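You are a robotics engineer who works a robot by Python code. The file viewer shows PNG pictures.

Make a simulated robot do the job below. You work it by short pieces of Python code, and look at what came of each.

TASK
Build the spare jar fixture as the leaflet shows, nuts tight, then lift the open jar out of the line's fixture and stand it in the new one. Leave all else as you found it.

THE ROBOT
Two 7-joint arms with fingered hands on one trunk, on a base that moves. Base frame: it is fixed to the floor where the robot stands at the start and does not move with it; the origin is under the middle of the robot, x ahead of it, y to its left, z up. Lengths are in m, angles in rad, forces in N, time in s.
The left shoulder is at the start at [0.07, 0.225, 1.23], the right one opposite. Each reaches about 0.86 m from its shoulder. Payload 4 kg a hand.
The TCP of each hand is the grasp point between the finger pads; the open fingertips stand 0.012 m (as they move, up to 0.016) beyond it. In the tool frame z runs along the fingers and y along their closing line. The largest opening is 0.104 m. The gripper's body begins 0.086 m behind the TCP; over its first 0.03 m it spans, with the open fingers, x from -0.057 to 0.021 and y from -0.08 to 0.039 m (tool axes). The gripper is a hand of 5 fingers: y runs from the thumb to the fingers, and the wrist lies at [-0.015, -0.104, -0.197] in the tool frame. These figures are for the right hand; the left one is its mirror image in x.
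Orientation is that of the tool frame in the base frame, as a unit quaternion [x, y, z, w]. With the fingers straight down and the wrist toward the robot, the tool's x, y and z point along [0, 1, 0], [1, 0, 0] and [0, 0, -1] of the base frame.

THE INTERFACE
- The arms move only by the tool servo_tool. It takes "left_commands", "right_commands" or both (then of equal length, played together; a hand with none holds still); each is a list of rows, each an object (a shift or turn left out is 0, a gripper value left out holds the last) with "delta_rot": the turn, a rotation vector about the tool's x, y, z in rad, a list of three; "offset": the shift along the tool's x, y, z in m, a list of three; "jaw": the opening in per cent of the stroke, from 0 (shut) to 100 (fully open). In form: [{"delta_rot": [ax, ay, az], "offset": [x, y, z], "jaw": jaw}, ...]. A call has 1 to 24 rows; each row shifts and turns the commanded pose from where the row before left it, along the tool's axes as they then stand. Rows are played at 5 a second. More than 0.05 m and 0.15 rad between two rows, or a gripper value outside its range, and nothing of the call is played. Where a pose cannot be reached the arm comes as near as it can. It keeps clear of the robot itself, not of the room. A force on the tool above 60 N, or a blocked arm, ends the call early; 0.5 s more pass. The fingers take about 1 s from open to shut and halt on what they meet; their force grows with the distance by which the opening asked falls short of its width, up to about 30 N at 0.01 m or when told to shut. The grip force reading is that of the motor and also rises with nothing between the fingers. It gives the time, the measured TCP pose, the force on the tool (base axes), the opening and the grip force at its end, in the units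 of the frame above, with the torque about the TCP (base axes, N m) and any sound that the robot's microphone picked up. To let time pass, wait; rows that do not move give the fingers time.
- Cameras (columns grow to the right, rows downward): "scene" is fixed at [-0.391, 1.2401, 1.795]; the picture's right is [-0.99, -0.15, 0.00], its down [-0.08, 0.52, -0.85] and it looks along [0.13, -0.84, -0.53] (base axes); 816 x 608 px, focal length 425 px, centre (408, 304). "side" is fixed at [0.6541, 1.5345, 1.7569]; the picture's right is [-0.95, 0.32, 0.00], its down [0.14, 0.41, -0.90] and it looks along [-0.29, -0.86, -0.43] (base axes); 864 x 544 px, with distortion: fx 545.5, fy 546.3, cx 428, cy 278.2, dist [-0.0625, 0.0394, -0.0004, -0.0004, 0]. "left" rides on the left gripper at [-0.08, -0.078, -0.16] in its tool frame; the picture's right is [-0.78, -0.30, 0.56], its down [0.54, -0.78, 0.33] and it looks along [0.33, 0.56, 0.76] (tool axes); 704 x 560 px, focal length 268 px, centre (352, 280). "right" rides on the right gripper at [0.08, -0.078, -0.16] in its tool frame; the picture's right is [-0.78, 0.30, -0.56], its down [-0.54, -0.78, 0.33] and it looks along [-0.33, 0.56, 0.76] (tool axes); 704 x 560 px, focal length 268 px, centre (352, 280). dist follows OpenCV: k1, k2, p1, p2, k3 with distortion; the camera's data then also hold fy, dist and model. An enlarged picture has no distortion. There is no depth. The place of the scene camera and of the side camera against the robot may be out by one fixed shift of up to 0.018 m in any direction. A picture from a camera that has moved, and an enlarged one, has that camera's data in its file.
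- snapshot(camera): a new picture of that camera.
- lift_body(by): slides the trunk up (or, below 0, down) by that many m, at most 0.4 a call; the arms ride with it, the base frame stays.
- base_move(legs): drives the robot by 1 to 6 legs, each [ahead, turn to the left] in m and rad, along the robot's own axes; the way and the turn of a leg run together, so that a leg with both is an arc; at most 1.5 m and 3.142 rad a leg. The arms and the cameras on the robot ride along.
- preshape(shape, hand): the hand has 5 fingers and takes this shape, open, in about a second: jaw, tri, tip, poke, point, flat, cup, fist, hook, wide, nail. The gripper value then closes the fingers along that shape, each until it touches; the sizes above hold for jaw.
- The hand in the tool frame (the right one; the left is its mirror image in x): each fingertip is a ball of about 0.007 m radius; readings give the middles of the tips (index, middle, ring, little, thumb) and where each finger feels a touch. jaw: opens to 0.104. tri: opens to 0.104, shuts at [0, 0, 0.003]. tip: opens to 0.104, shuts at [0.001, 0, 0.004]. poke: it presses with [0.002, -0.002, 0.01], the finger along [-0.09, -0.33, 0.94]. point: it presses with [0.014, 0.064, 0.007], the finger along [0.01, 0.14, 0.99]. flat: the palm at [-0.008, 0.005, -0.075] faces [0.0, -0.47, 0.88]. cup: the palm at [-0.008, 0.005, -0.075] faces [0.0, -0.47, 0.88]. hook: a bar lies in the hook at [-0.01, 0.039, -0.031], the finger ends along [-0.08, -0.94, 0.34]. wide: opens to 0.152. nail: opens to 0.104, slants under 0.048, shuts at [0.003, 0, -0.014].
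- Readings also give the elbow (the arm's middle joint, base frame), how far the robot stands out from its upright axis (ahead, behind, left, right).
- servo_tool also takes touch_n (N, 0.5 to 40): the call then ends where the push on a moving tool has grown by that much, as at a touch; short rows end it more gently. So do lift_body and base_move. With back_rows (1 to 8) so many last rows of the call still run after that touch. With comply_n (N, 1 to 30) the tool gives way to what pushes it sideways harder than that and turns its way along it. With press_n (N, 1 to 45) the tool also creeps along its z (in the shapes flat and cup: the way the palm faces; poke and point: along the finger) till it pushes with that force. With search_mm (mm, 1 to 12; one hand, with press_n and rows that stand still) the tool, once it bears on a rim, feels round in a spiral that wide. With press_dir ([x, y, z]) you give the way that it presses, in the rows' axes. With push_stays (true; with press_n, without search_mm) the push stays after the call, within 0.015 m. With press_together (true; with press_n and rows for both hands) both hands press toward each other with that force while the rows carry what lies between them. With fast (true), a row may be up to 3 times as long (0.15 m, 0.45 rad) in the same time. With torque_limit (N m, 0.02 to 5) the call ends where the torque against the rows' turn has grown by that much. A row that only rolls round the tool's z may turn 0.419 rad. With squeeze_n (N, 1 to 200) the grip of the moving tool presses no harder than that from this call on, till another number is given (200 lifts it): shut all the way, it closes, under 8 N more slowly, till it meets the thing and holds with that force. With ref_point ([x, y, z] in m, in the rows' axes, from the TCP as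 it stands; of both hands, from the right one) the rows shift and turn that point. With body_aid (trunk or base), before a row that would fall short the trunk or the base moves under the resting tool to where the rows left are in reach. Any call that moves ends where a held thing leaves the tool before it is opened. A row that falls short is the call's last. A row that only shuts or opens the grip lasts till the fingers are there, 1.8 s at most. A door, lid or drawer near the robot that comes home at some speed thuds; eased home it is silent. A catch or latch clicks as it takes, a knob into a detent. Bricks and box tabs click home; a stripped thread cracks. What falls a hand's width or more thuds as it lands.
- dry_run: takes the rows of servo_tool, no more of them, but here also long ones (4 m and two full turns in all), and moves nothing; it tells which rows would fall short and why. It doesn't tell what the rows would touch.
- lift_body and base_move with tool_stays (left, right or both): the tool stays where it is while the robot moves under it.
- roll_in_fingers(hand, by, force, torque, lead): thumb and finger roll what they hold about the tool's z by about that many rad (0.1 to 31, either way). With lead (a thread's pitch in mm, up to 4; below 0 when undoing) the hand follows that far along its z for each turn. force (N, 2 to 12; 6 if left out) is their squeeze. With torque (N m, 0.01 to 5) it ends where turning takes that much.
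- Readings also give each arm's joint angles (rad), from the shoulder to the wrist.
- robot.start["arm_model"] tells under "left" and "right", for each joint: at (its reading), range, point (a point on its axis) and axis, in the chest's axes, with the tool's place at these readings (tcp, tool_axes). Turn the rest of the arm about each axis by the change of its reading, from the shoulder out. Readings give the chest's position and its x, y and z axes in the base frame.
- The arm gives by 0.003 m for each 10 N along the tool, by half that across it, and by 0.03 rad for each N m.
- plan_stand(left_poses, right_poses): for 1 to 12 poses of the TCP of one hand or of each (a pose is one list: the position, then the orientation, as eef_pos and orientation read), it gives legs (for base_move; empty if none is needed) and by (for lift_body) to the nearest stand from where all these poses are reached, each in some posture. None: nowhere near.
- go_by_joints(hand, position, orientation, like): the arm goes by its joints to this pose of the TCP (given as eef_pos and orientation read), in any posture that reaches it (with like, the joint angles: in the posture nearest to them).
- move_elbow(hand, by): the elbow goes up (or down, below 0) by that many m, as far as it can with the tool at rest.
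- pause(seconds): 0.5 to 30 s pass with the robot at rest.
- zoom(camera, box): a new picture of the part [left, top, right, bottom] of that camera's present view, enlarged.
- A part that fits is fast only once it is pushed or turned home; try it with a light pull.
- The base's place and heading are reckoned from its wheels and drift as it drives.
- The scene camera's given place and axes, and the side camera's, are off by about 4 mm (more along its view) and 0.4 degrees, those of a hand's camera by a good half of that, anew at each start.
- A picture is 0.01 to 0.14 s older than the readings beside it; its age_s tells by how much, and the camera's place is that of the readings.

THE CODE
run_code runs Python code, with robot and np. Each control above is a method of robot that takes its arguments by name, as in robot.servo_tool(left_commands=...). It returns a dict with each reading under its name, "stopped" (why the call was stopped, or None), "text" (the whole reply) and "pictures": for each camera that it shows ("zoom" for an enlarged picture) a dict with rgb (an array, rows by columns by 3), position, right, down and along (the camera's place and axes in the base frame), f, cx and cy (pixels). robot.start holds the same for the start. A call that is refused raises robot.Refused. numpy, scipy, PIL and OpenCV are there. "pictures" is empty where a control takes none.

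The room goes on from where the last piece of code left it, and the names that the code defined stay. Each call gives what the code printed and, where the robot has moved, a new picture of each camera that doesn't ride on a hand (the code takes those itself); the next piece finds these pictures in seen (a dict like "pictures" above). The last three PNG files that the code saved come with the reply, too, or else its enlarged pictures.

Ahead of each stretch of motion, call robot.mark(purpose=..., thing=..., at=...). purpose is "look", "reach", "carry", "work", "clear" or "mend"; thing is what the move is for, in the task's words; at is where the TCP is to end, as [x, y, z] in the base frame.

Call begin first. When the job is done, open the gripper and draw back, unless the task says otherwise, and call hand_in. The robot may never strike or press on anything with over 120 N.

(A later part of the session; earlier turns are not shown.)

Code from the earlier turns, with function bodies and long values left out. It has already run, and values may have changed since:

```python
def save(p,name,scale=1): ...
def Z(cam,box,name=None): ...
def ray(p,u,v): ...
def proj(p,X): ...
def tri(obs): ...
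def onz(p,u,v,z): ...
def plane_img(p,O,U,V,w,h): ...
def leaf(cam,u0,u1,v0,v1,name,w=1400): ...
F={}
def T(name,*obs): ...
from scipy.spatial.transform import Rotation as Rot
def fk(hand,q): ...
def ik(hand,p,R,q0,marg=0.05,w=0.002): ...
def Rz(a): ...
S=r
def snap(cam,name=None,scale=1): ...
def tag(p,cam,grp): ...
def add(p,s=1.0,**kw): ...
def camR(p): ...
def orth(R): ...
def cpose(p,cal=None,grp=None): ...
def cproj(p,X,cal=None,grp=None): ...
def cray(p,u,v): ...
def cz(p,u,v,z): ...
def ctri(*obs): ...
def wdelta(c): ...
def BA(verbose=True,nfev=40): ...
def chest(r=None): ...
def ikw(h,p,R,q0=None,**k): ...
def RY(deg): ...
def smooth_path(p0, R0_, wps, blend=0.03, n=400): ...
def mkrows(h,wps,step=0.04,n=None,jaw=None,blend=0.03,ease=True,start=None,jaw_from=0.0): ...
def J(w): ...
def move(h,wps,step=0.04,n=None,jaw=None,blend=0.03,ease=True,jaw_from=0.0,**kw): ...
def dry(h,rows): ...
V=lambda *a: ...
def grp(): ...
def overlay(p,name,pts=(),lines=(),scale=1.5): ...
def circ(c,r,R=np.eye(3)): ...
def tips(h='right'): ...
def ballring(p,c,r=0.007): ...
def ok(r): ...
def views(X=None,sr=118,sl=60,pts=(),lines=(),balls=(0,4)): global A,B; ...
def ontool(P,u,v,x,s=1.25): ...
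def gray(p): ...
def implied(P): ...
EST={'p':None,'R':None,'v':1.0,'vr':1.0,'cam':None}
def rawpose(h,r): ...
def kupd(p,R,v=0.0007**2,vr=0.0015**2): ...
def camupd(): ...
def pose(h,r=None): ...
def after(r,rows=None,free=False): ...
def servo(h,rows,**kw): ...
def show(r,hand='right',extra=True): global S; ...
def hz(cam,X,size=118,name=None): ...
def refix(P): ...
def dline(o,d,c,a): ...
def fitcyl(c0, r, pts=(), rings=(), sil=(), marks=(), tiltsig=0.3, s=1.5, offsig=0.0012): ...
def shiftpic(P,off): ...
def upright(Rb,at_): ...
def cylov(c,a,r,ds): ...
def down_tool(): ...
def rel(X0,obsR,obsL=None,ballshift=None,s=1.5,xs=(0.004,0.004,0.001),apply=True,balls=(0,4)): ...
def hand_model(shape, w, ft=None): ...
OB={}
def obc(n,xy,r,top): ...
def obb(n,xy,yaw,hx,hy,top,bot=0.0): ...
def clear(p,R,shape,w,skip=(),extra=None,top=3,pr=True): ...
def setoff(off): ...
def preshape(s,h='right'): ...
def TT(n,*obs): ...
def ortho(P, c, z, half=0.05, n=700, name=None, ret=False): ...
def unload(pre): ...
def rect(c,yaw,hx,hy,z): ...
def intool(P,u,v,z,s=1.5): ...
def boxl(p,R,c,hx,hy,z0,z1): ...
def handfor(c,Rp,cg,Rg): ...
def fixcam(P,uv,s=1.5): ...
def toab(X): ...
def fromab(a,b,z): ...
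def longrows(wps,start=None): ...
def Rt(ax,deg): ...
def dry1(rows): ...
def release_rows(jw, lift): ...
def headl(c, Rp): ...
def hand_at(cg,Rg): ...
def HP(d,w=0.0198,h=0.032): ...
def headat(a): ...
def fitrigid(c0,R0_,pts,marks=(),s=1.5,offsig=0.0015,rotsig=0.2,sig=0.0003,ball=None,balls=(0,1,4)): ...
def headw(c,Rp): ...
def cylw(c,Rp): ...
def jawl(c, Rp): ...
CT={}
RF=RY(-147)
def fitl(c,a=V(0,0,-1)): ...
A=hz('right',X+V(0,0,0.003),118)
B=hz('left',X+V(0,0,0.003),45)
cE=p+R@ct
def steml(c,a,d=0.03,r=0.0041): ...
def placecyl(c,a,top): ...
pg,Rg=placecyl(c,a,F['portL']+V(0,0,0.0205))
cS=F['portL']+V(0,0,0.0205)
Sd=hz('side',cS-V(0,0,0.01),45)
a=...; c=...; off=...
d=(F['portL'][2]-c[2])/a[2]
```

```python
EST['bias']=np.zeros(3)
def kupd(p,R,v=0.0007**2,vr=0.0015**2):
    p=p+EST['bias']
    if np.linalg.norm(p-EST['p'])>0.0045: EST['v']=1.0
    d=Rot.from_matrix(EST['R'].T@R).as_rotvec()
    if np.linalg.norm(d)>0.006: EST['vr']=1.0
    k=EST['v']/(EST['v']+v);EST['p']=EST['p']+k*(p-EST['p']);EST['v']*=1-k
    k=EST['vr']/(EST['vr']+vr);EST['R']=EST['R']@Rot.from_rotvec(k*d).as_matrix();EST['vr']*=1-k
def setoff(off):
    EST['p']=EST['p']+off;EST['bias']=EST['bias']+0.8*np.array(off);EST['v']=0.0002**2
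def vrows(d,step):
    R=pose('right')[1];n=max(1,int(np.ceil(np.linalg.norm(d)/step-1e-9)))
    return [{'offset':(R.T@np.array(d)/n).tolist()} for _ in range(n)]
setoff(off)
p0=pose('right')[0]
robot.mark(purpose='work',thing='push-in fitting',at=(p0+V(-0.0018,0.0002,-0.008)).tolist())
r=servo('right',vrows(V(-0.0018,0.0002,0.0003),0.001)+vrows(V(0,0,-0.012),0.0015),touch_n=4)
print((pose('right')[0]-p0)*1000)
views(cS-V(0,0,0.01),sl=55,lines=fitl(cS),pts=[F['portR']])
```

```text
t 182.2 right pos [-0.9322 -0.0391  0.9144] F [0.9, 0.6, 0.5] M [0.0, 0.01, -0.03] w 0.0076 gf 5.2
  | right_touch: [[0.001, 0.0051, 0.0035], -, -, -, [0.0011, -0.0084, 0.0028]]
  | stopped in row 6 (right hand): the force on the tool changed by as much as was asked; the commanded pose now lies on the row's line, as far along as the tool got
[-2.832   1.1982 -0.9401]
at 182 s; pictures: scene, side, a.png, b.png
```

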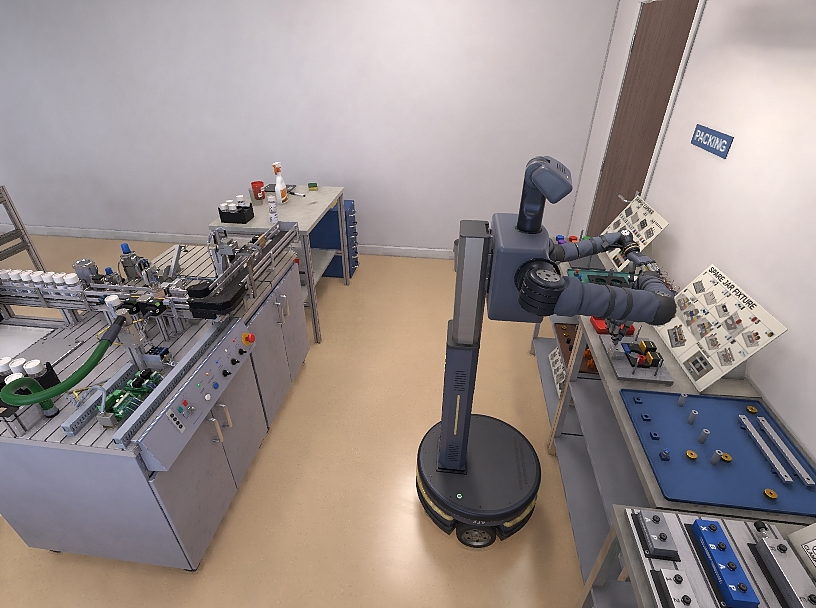

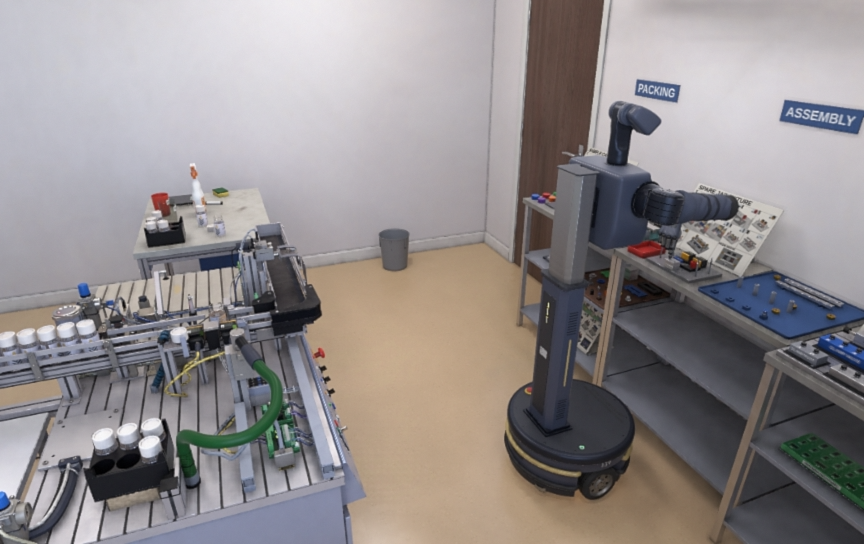

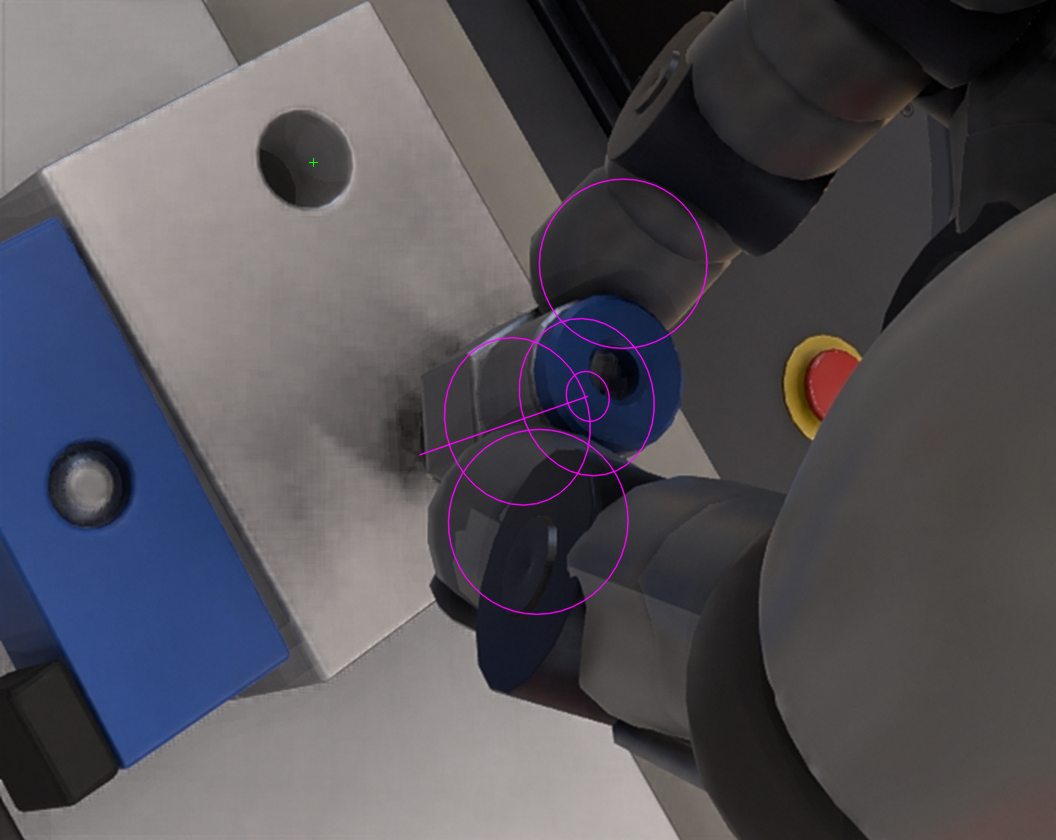

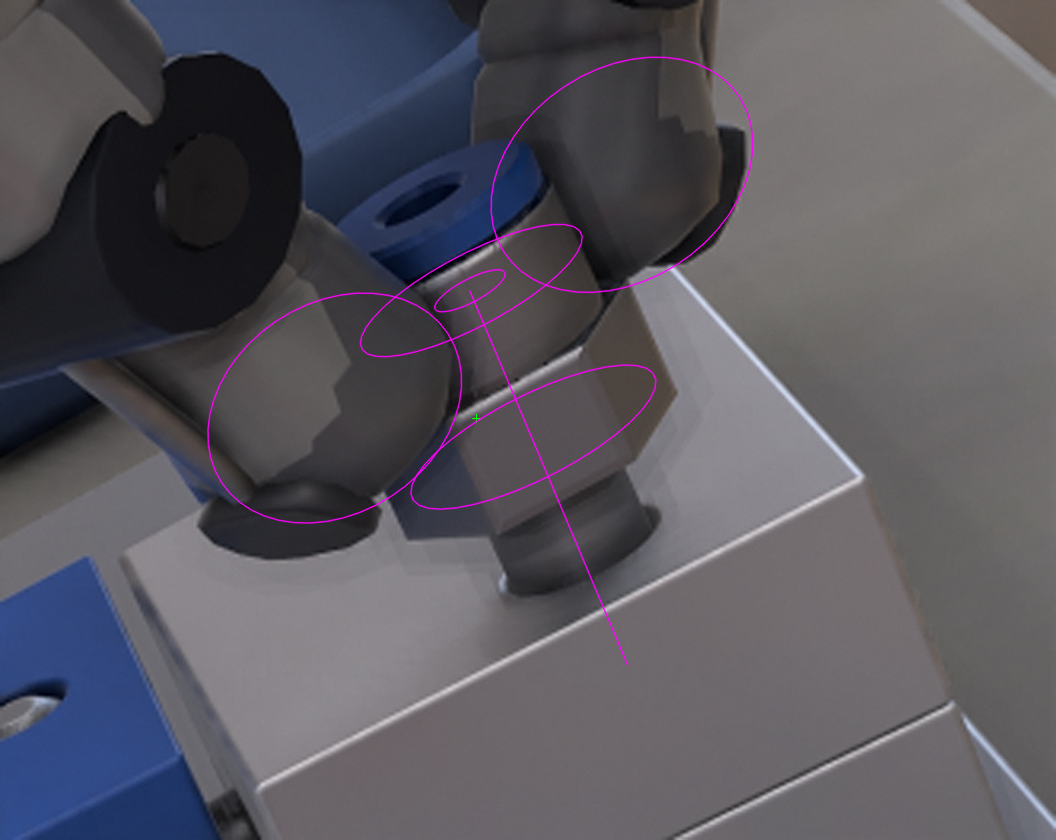

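```python
p0=pose('right')[0];pre=pose('right')
robot.mark(purpose='work',thing='push-in fitting',at=(p0+V(0,0,-0.0065)).tolist())
rows=vrows(V(0.0006,-0.0003,0),0.001)+[{}]+vrows(V(0,0,-0.012),0.0015)
for w_ in rows: w_['jaw']=0
r=servo('right',rows,touch_n=18,squeeze_n=10)
print((pose('right')[0]-p0)*1000,S['right_fingertips'])
views(cS-V(0,0,0.01),sl=55,lines=fitl(cS),pts=[F['portR']])
```

```text
t 184.4 right pos [-0.9315 -0.0402  0.9088] F [-0.3, 1.2, 15.2] M [-0.02, -0.01, 0.0] w 0.0075 gf 10.1
  | right_touch: [[0.0012, 0.0069, 0.0049], -, -, -, [0.0, -0.0082, 0.0034]]
[ 0.7549 -1.0904 -5.5906] [[0.0005, 0.0096, 0.0039], [-0.0085, -0.0014, -0.0575], [-0.0247, -0.0032, -0.0652], [-0.0368, -0.0059, -0.0699], [-0.0004, -0.0113, 0.003]]
at 184 s; pictures: scene, side, a.png, b.png
```

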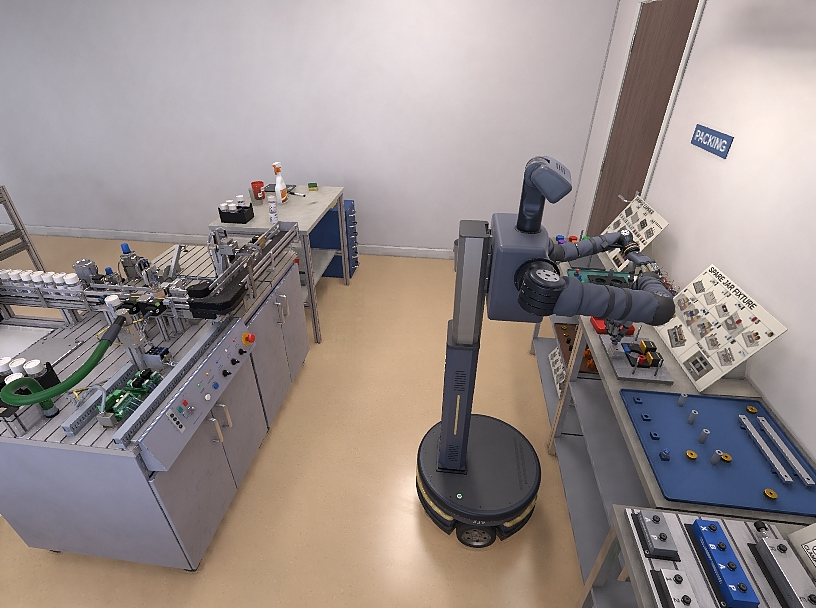

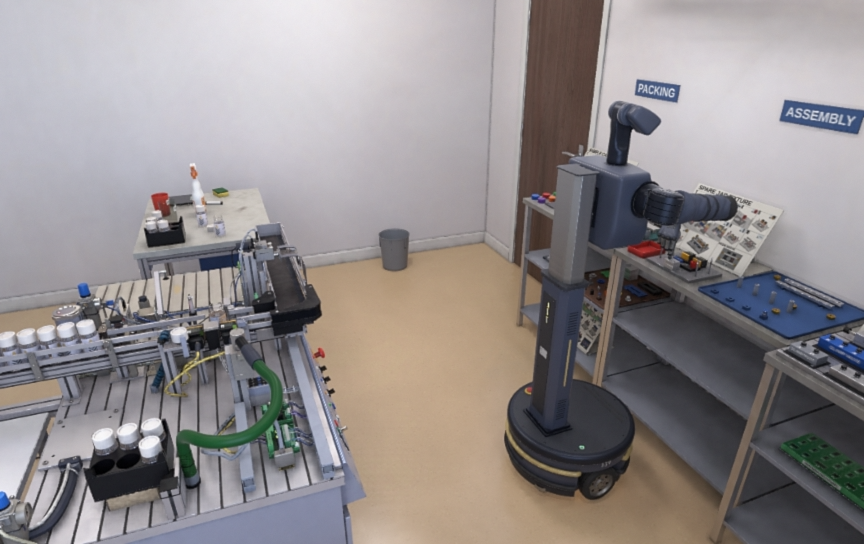

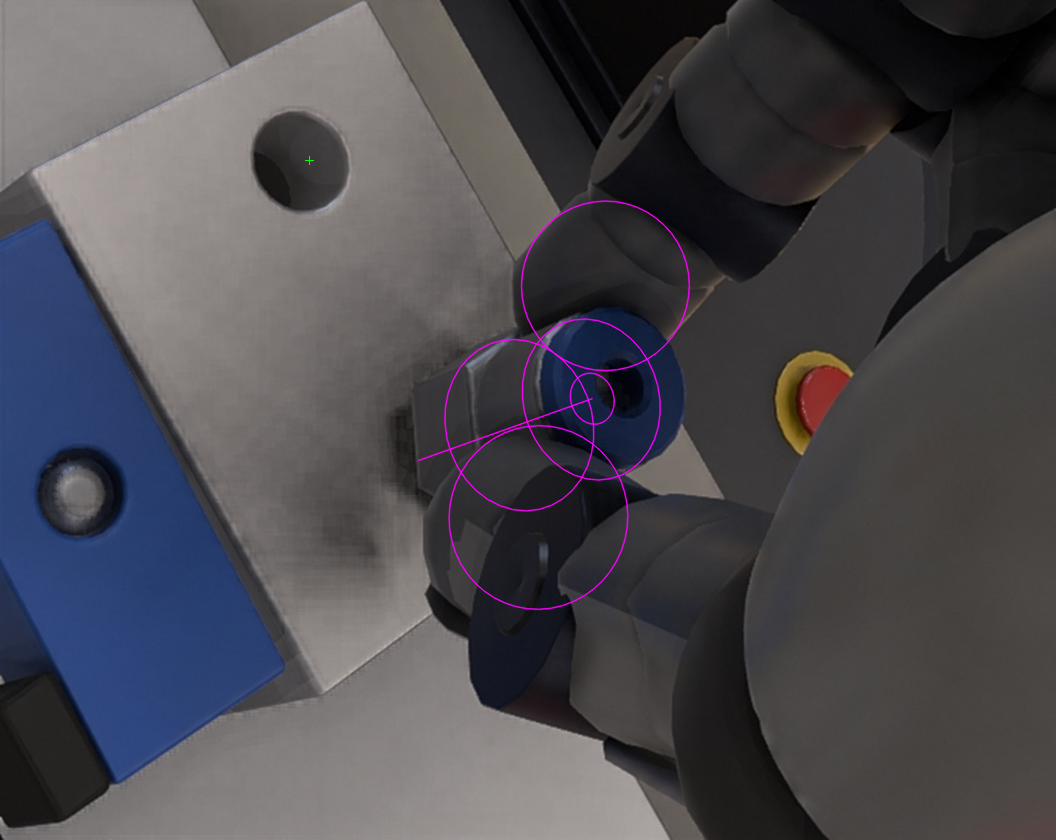

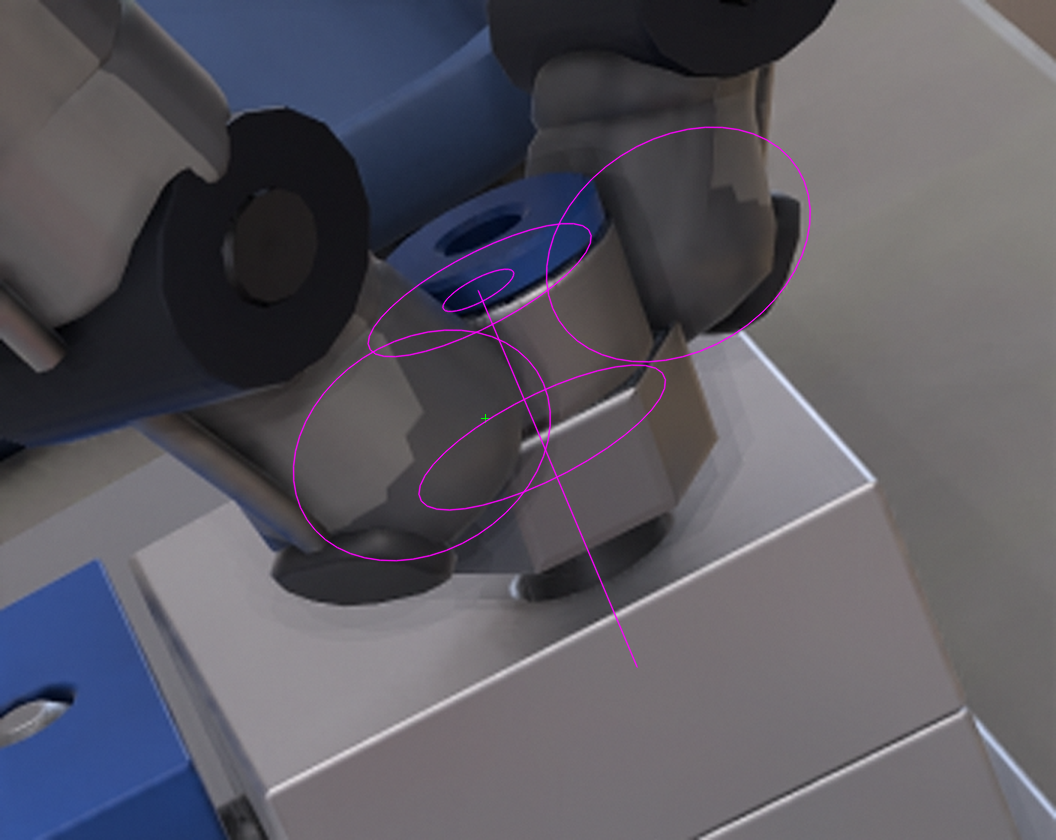

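```python
p1=pose('right')[0]
rows=vrows(V(-0.0005,0,-0.0105),0.0015)
for w_ in rows: w_['jaw']=0
r=servo('right',rows,touch_n=14,squeeze_n=16)
print((pose('right')[0]-p0)*1000,S['right_fingertips'])
views(cS-V(0,0,0.01),sl=55,lines=fitl(cS),pts=[F['portR']])
```

```text
t 186.6 right pos [-0.931  -0.0403  0.9058] F [1.3, -1.3, 5.9] M [-0.02, -0.01, 0.0] w 0.0092 gf 16.3
  | right_touch: [[0.002, 0.0049, 0.0036], -, -, -, [0.0007, -0.0071, 0.0036]]
  | heard: snap
  | stopped in row 8 (right hand): the force on the tool changed by as much as was asked; the commanded pose now lies on the row's line, as far along as the tool got
[ 1.2815 -1.2546 -8.5965] [[0.002, 0.0085, 0.0028], [-0.0085, -0.0014, -0.0575], [-0.0247, -0.0032, -0.0652], [-0.0368, -0.0059, -0.0699], [-0.0002, -0.0136, 0.0025]]
at 187 s; pictures: scene, side, a.png, b.png
```

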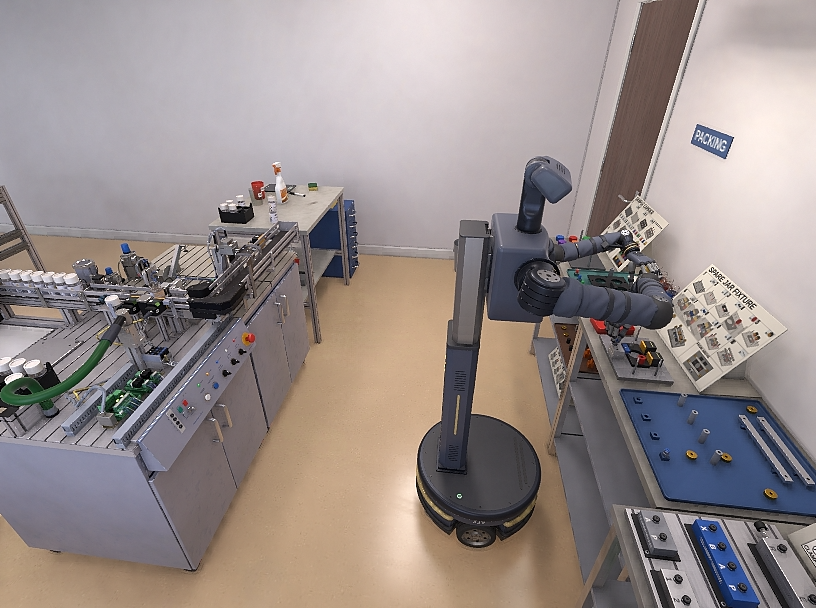

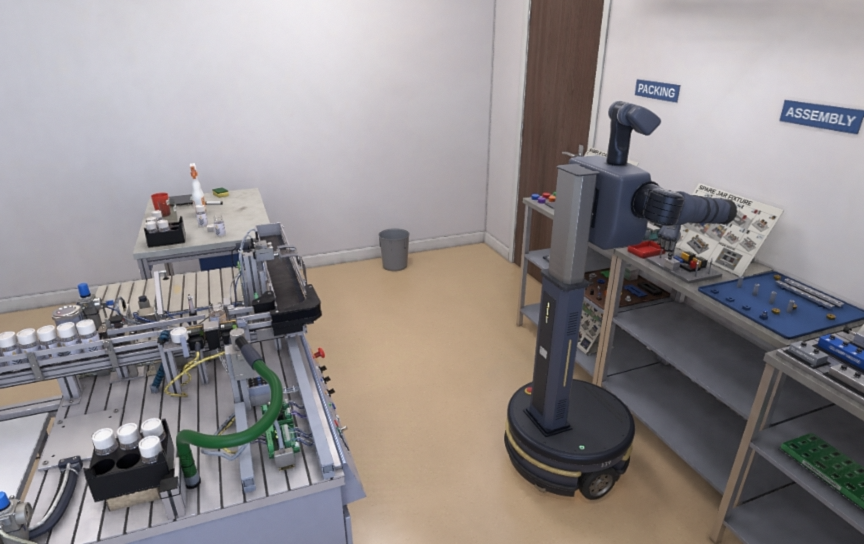

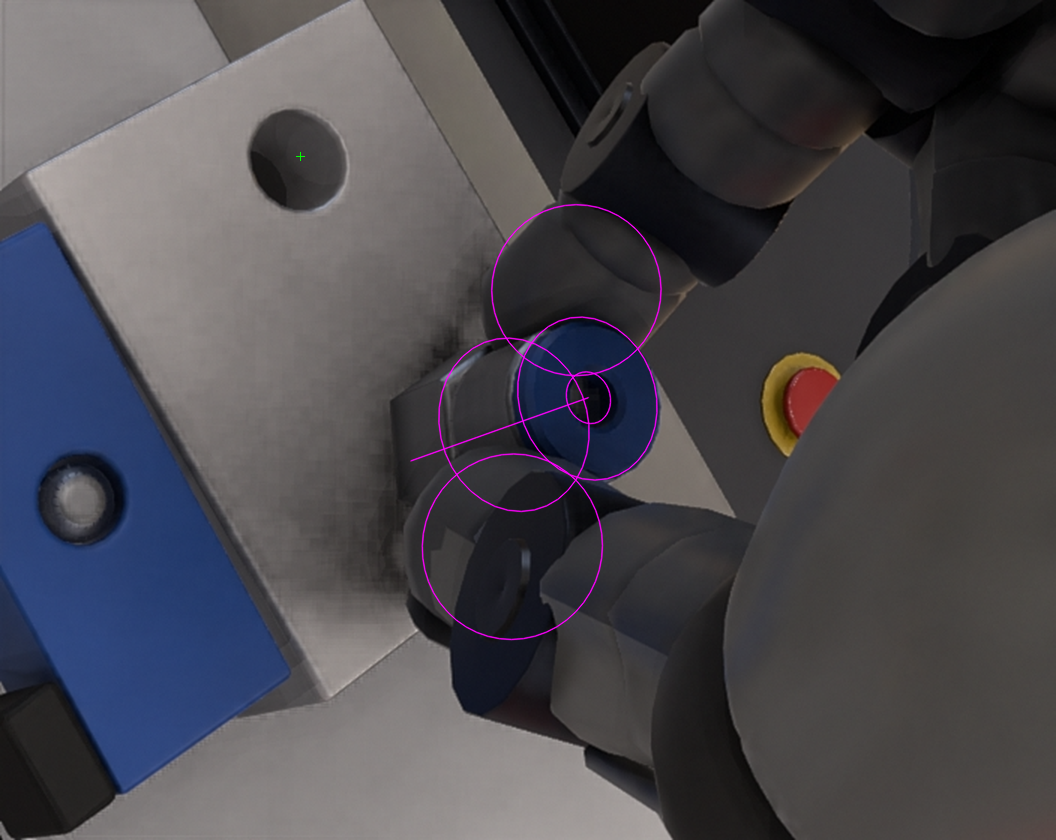

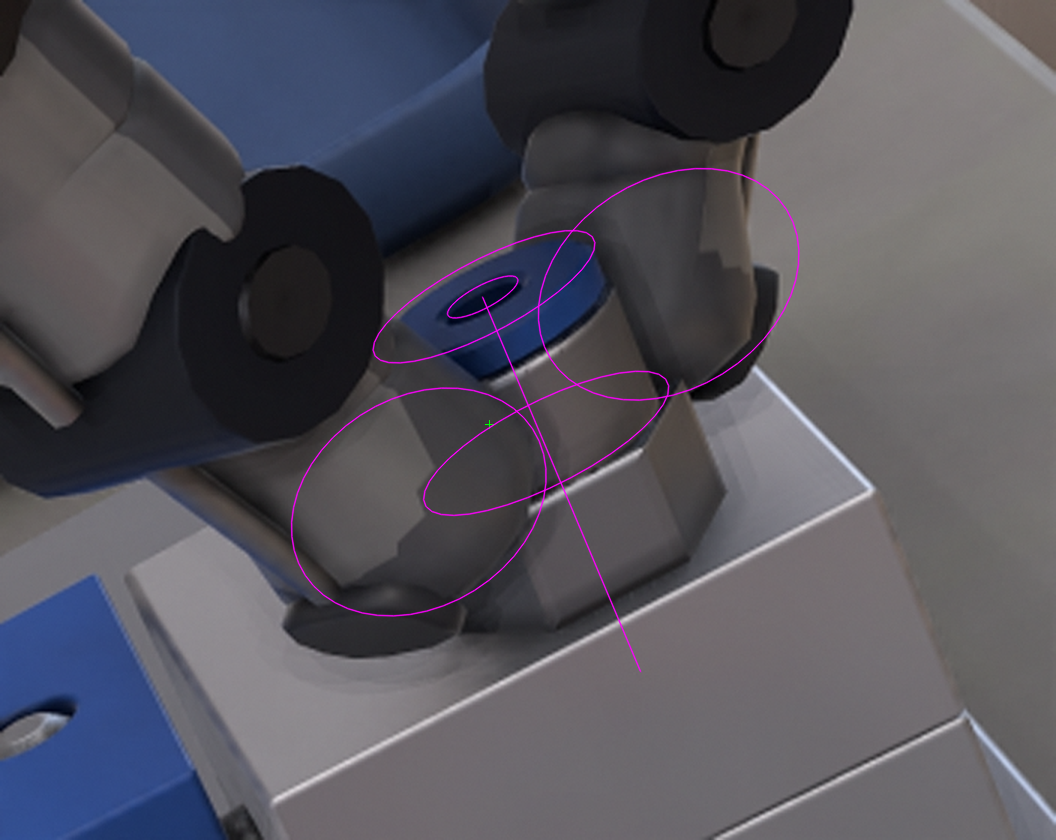

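```python
OB['fitL']=('c',F['portL'][:2],0.008,F['portL'][2]+0.0205)
robot.mark(purpose='clear',thing='push-in fitting',at=(pose('right')[0]+V(0,0,0.06)).tolist())
ok(servo('right',release_rows(0.024,0.0025)))
p,R=pose('right');EST['bias']*=0.5
gF=F['fit2']-V(0,0,0.0025)-RF@V(0.0005,-0.0015,0)
robot.mark(purpose='reach',thing='push-in fitting',at=gF.tolist())
ok(move('right',[(p+V(0,0,0.06),R),(V(-0.94,0.15,0.97),RF),(gF+V(0,0,0.07),RF),(gF+V(0,0,0.018),RF)],step=0.04,blend=0.04))
X=F['fit2']
views(X+V(0,0,0.003),sl=45,lines=fitl(X))
Sc=hz('scene',X+V(0,0,0.003),45);overlay(Sc,'c.png',lines=fitl(X)+[ballring(Sc,t) for t in tips()[[0,4]]])
```

```text
t 188.3 right pos [-0.9321 -0.0403  0.9075] F [-0.1, 1.1, 0.5] M [-0.02, 0.02, -0.02] w 0.0263 gf 0.1
t 192.0 right pos [-0.9536  0.4073  0.8929] F [0.2, -1.2, -0.1] M [-0.01, -0.03, 0.03] w 0.0263 gf 0.0
  err mm [-3.1  4.1 -0.6] deg [0.14 0.06 0.11]
at 192 s; pictures: scene, side, a.png, b.png, c.png
```

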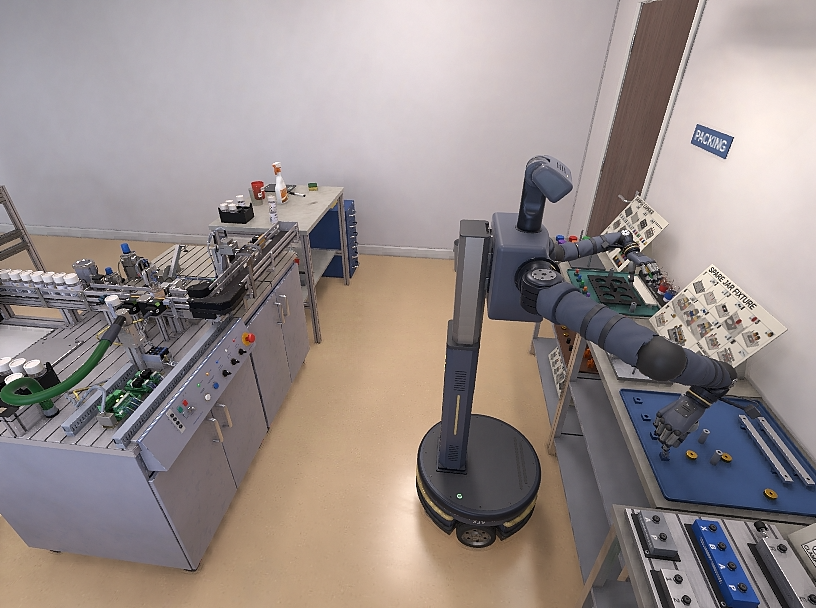

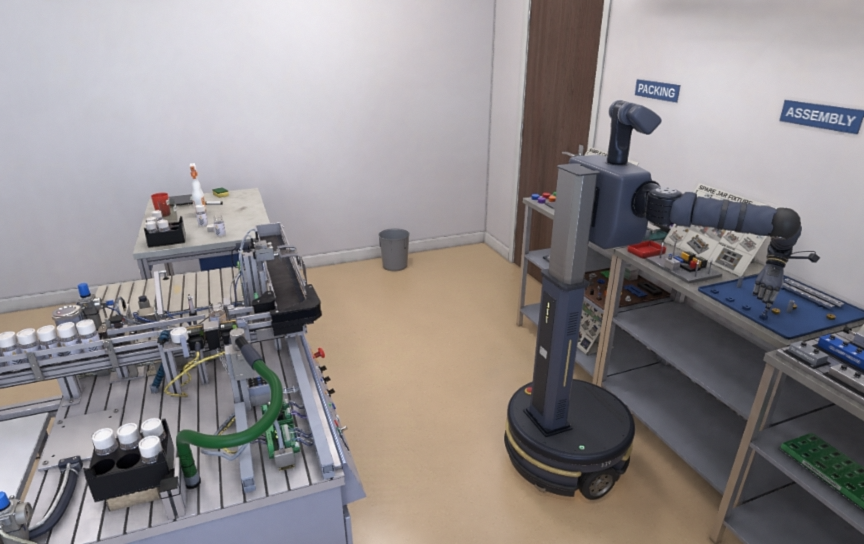

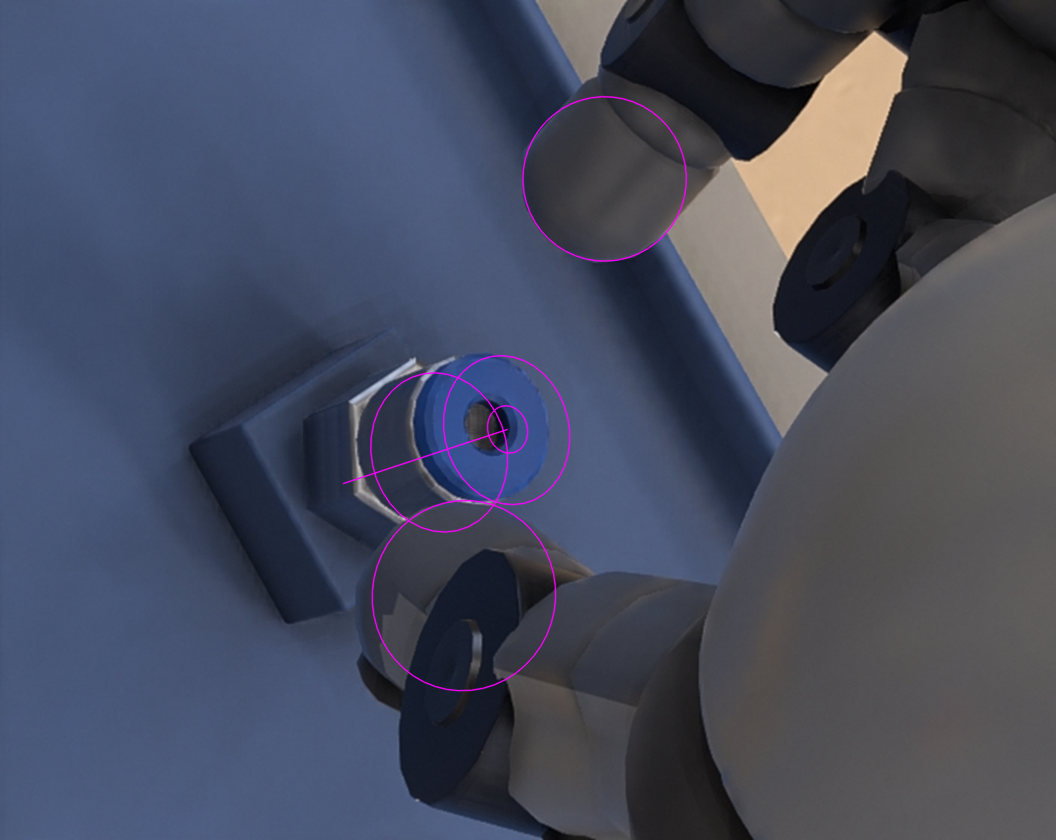

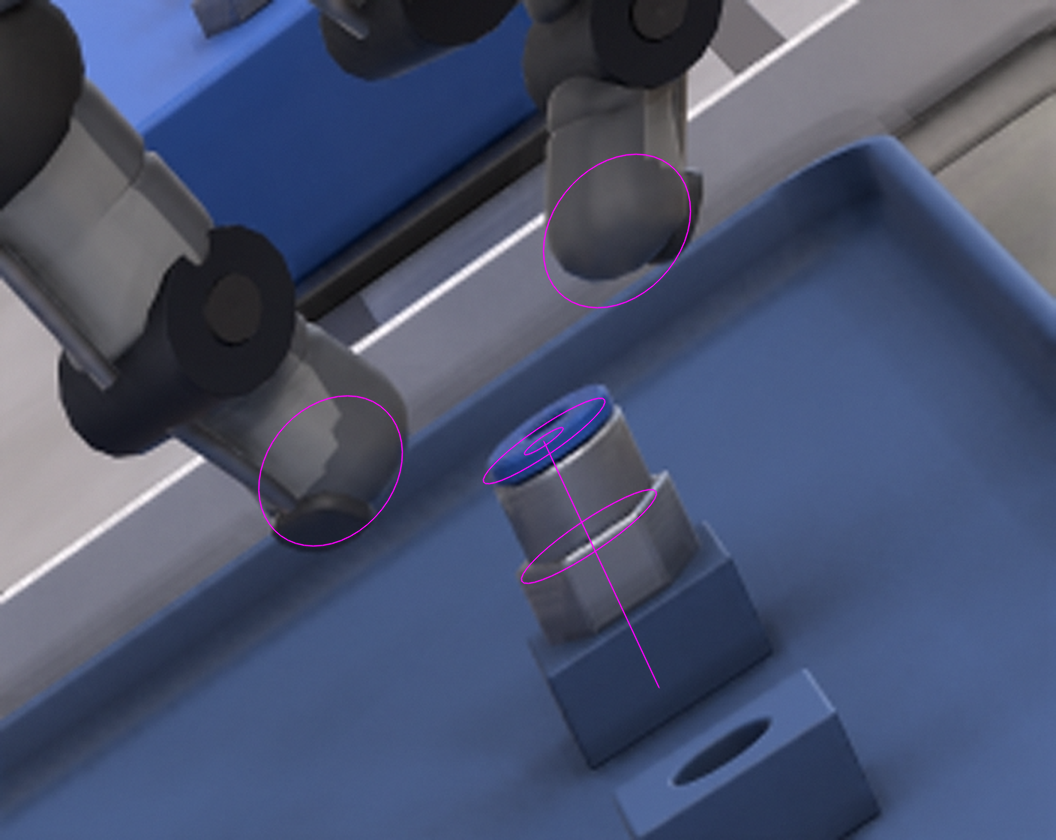

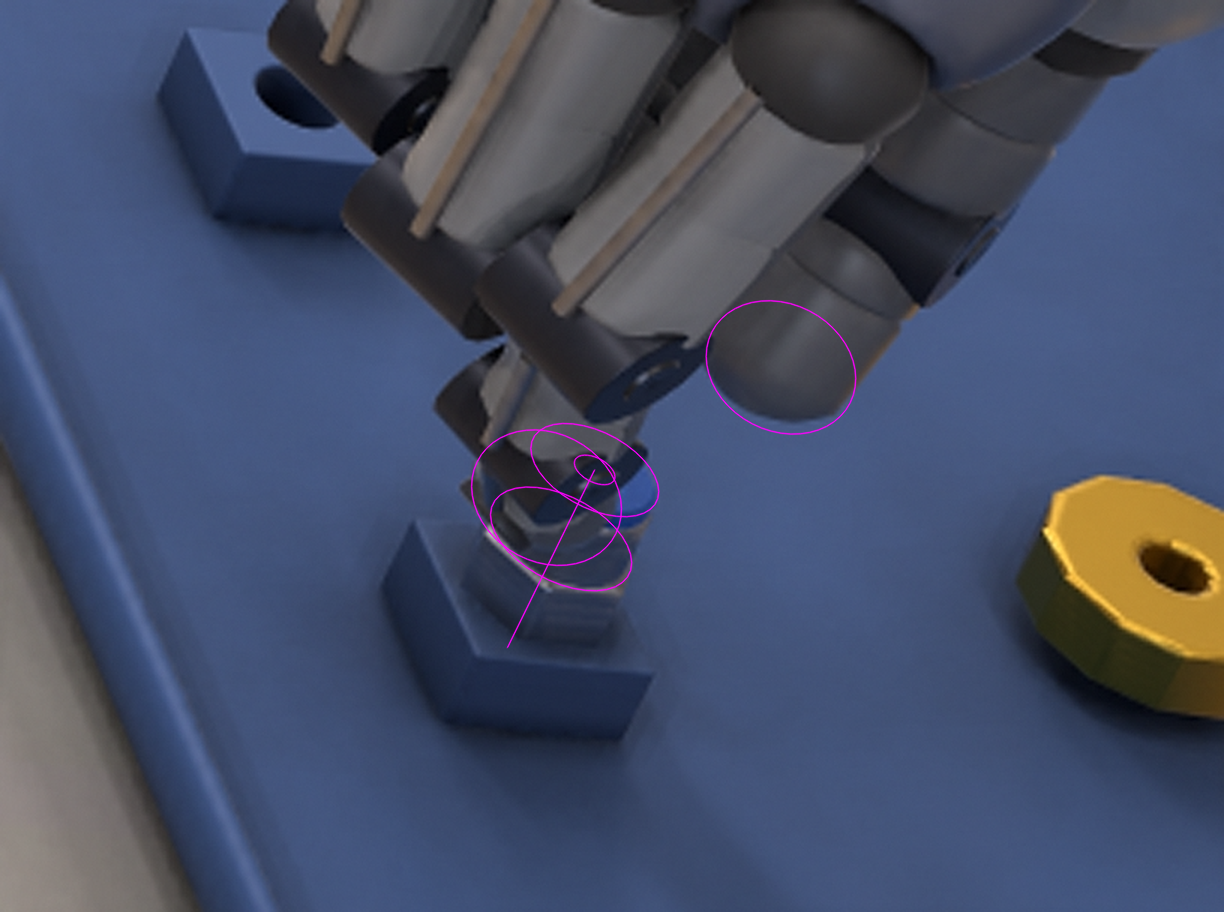

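```python
def rel2(X0,obsR,obsL=None,ballshift=None,xs=(0.0004,0.0004,0.0004),balls=(0,4)):
    p=EST['p'].copy();X=rel(X0,obsR,obsL,ballshift,xs=xs,balls=balls);off=EST['p']-p;EST['p']=p;setoff(off);return X
Xf=rel2(F['fit2'],(487,427),None,ballshift=(1,-11))
gF=Xf-V(0,0,0.0025)-RF@V(0.0005,-0.0017,0)
robot.mark(purpose='reach',thing='push-in fitting',at=gF.tolist())
ok(move('right',[(gF+V(0,0,0.013),RF),(gF,RF)],step=0.008,blend=0.004,touch_n=4))
ok(servo('right',[{'jaw':0},{},{}],squeeze_n=5))
print(S['right_fingertips'])
views(Xf,sl=45,lines=fitl(Xf))
```

```text
X [-0.9523  0.4029  0.8779] dX mm [-0.2  0.1 -0.1] off mm [ 0.7 -0.9  1.2] X in tool [-0.0034 -0.0014  0.0162]
t 193.3 right pos [-0.9504  0.4024  0.8748] F [0.9, 0.5, -0.3] M [0.0, 0.02, 0.01] w 0.0263 gf 0.2
  err mm [ 0.2 -0.9 -0.6] deg [0.02 0.04 0.11]
t 195.2 right pos [-0.9502  0.402   0.8746] F [0.37, 0.42, -0.09] M [0.04, -0.02, 0.0] w 0.012 gf 2.8
  | right_touch: [[0.0018, 0.0072, 0.0052], -, -, -, [0.0011, -0.0054, 0.002]]
[[0.0006, 0.0119, 0.0043], [-0.0077, -0.0032, -0.0521], [-0.0252, -0.0059, -0.0601], [-0.0363, -0.0068, -0.0657], [-0.0003, -0.013, 0.0029]]
at 195 s; pictures: scene, side, a.png, b.png
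```

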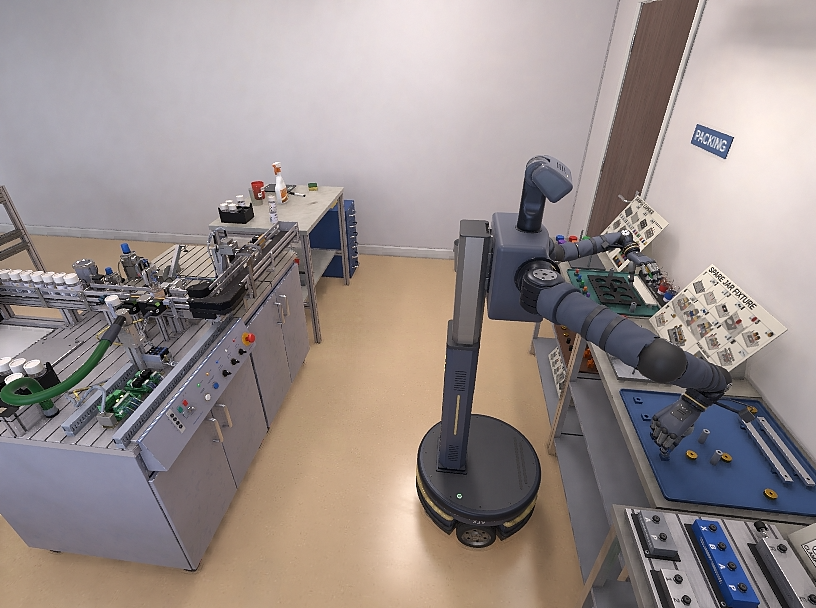

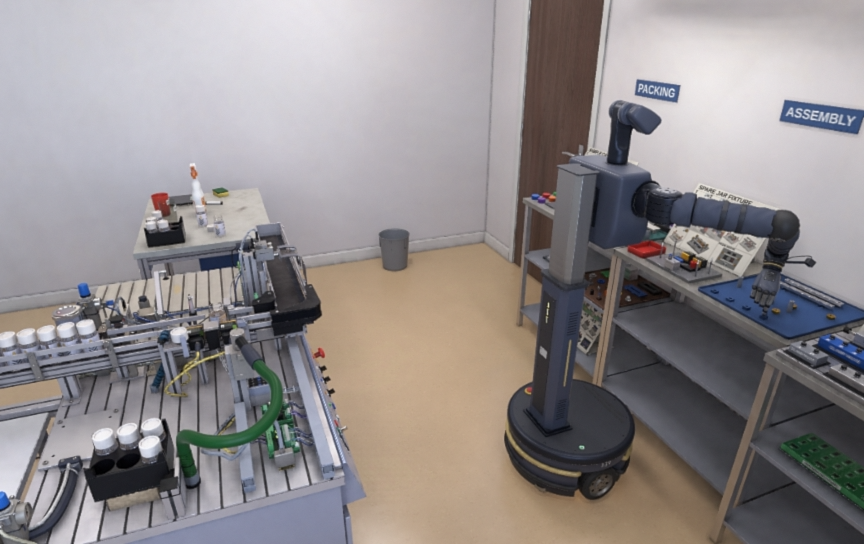

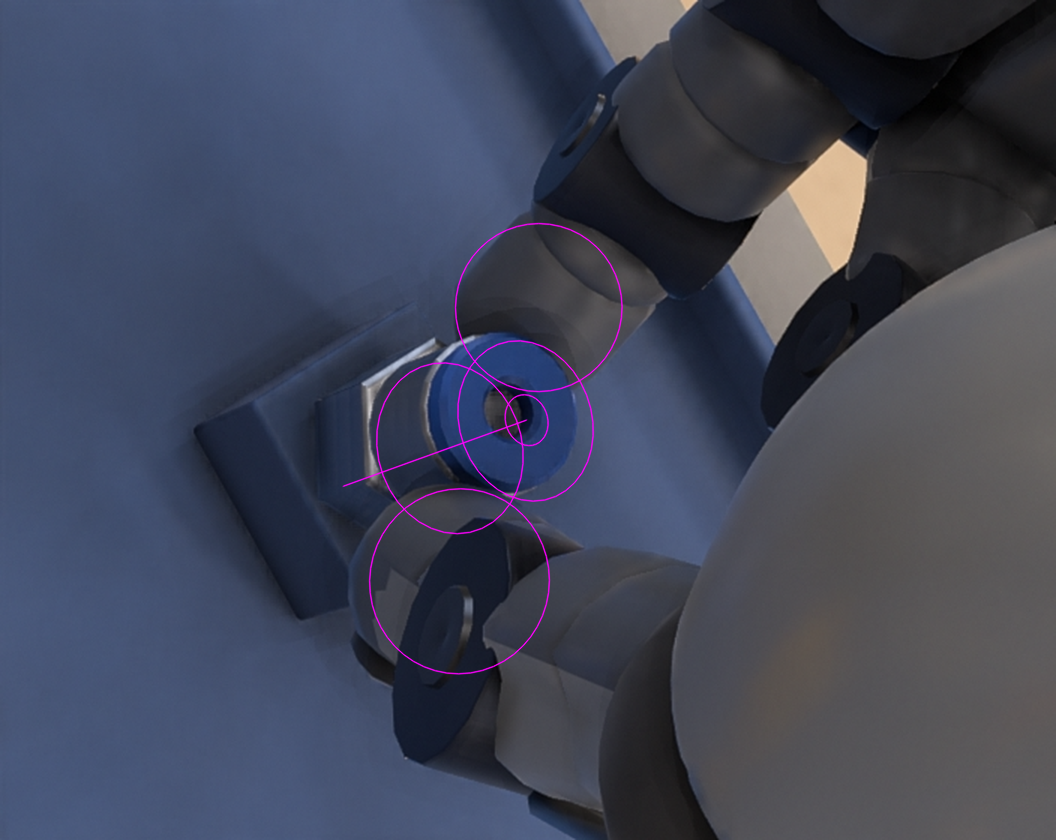

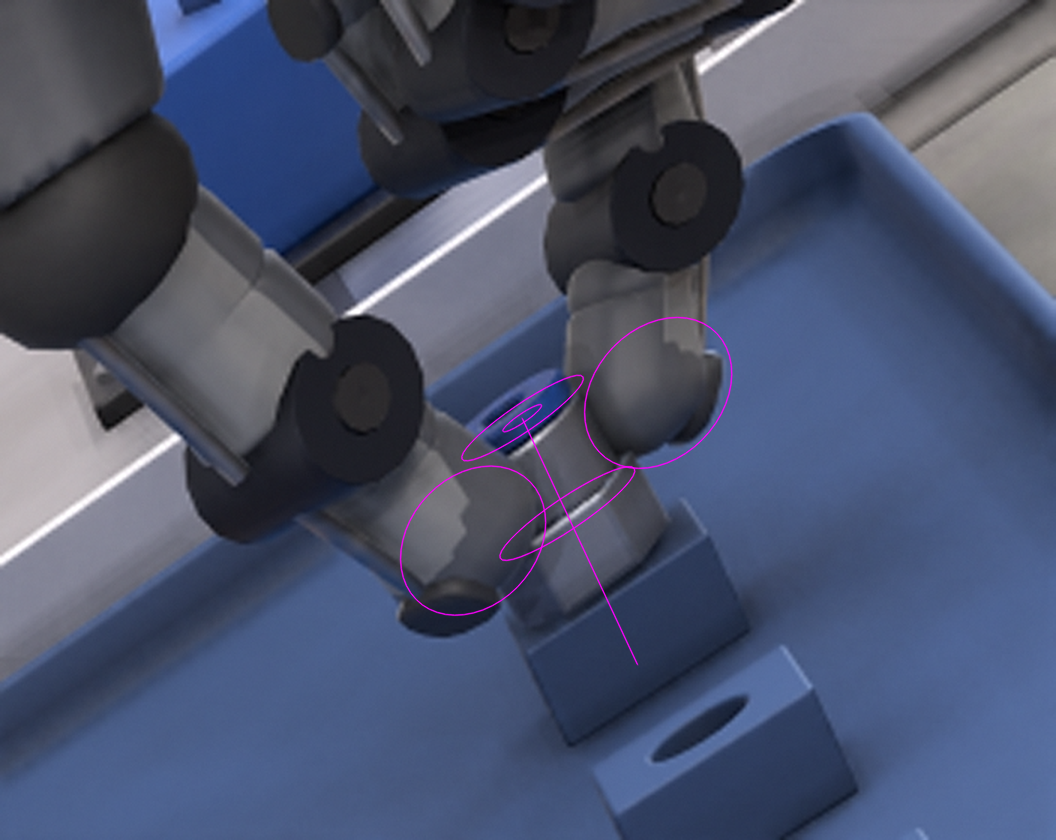

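```python
p,R=pose('right');ct=V(0.001,-0.0008,-0.002)
OB.pop('fit2',None)
ph=F['portR']+V(0,0,0.036)-RF@ct
clear(ph-V(0,0,0.016),RF,'tip',0.019,skip=('cyl',))
robot.mark(purpose='carry',thing='push-in fitting',at=ph.tolist())
ok(servo('right',[{'jaw':0},{},{}]+vrows(V(0,0,0.021),0.007)))
ok(move('right',[(p+V(0,0,0.085),R),(V(-0.935,0.09,0.975),RF),(ph+V(0,0,0.04),RF),(ph,RF)],step=0.04,blend=0.03))
p,R=pose('right');cE=p+R@ct
views(cE-V(0,0,0.015),sl=55,lines=fitl(cE),pts=[F['portL']+V(0,0,0.0205),F['portR']])
Sd=hz('side',cE-V(0,0,0.015),45);overlay(Sd,'c.png',lines=fitl(cE),pts=[F['portL']+V(0,0,0.0205),F['portR']])
```

```text
[(np.float64(6.0), 'fitL', [0.0, -0.019, 0.003]), (np.float64(7.0), 'jaw', [0.0, -0.019, 0.003]), (np.float64(37.9), 'nest', [0.0, -0.019, 0.003])]
t 196.9 right pos [-0.9505  0.4013  0.8956] F [-0.6, 0.4, -0.2] M [-0.01, -0.02, 0.01] w 0.0094 gf 3.7
  | right_touch: [[0.0026, 0.006, 0.0043], -, -, -, [0.0023, -0.006, 0.0028]]
t 200.6 right pos [-0.9336 -0.0127  0.9262] F [-0.4, 0.3, -0.7] M [0.02, 0.0, -0.03] w 0.0096 gf 3.7
  | right_touch: [[0.0024, 0.0063, 0.0038], -, -, -, [0.0029, -0.0068, 0.002]]
  err mm [-0.2  0.8  1.2] deg [-0.1   0.07  0.1 ]
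at 201 s; pictures: scene, side, a.png, b.png, c.png
```

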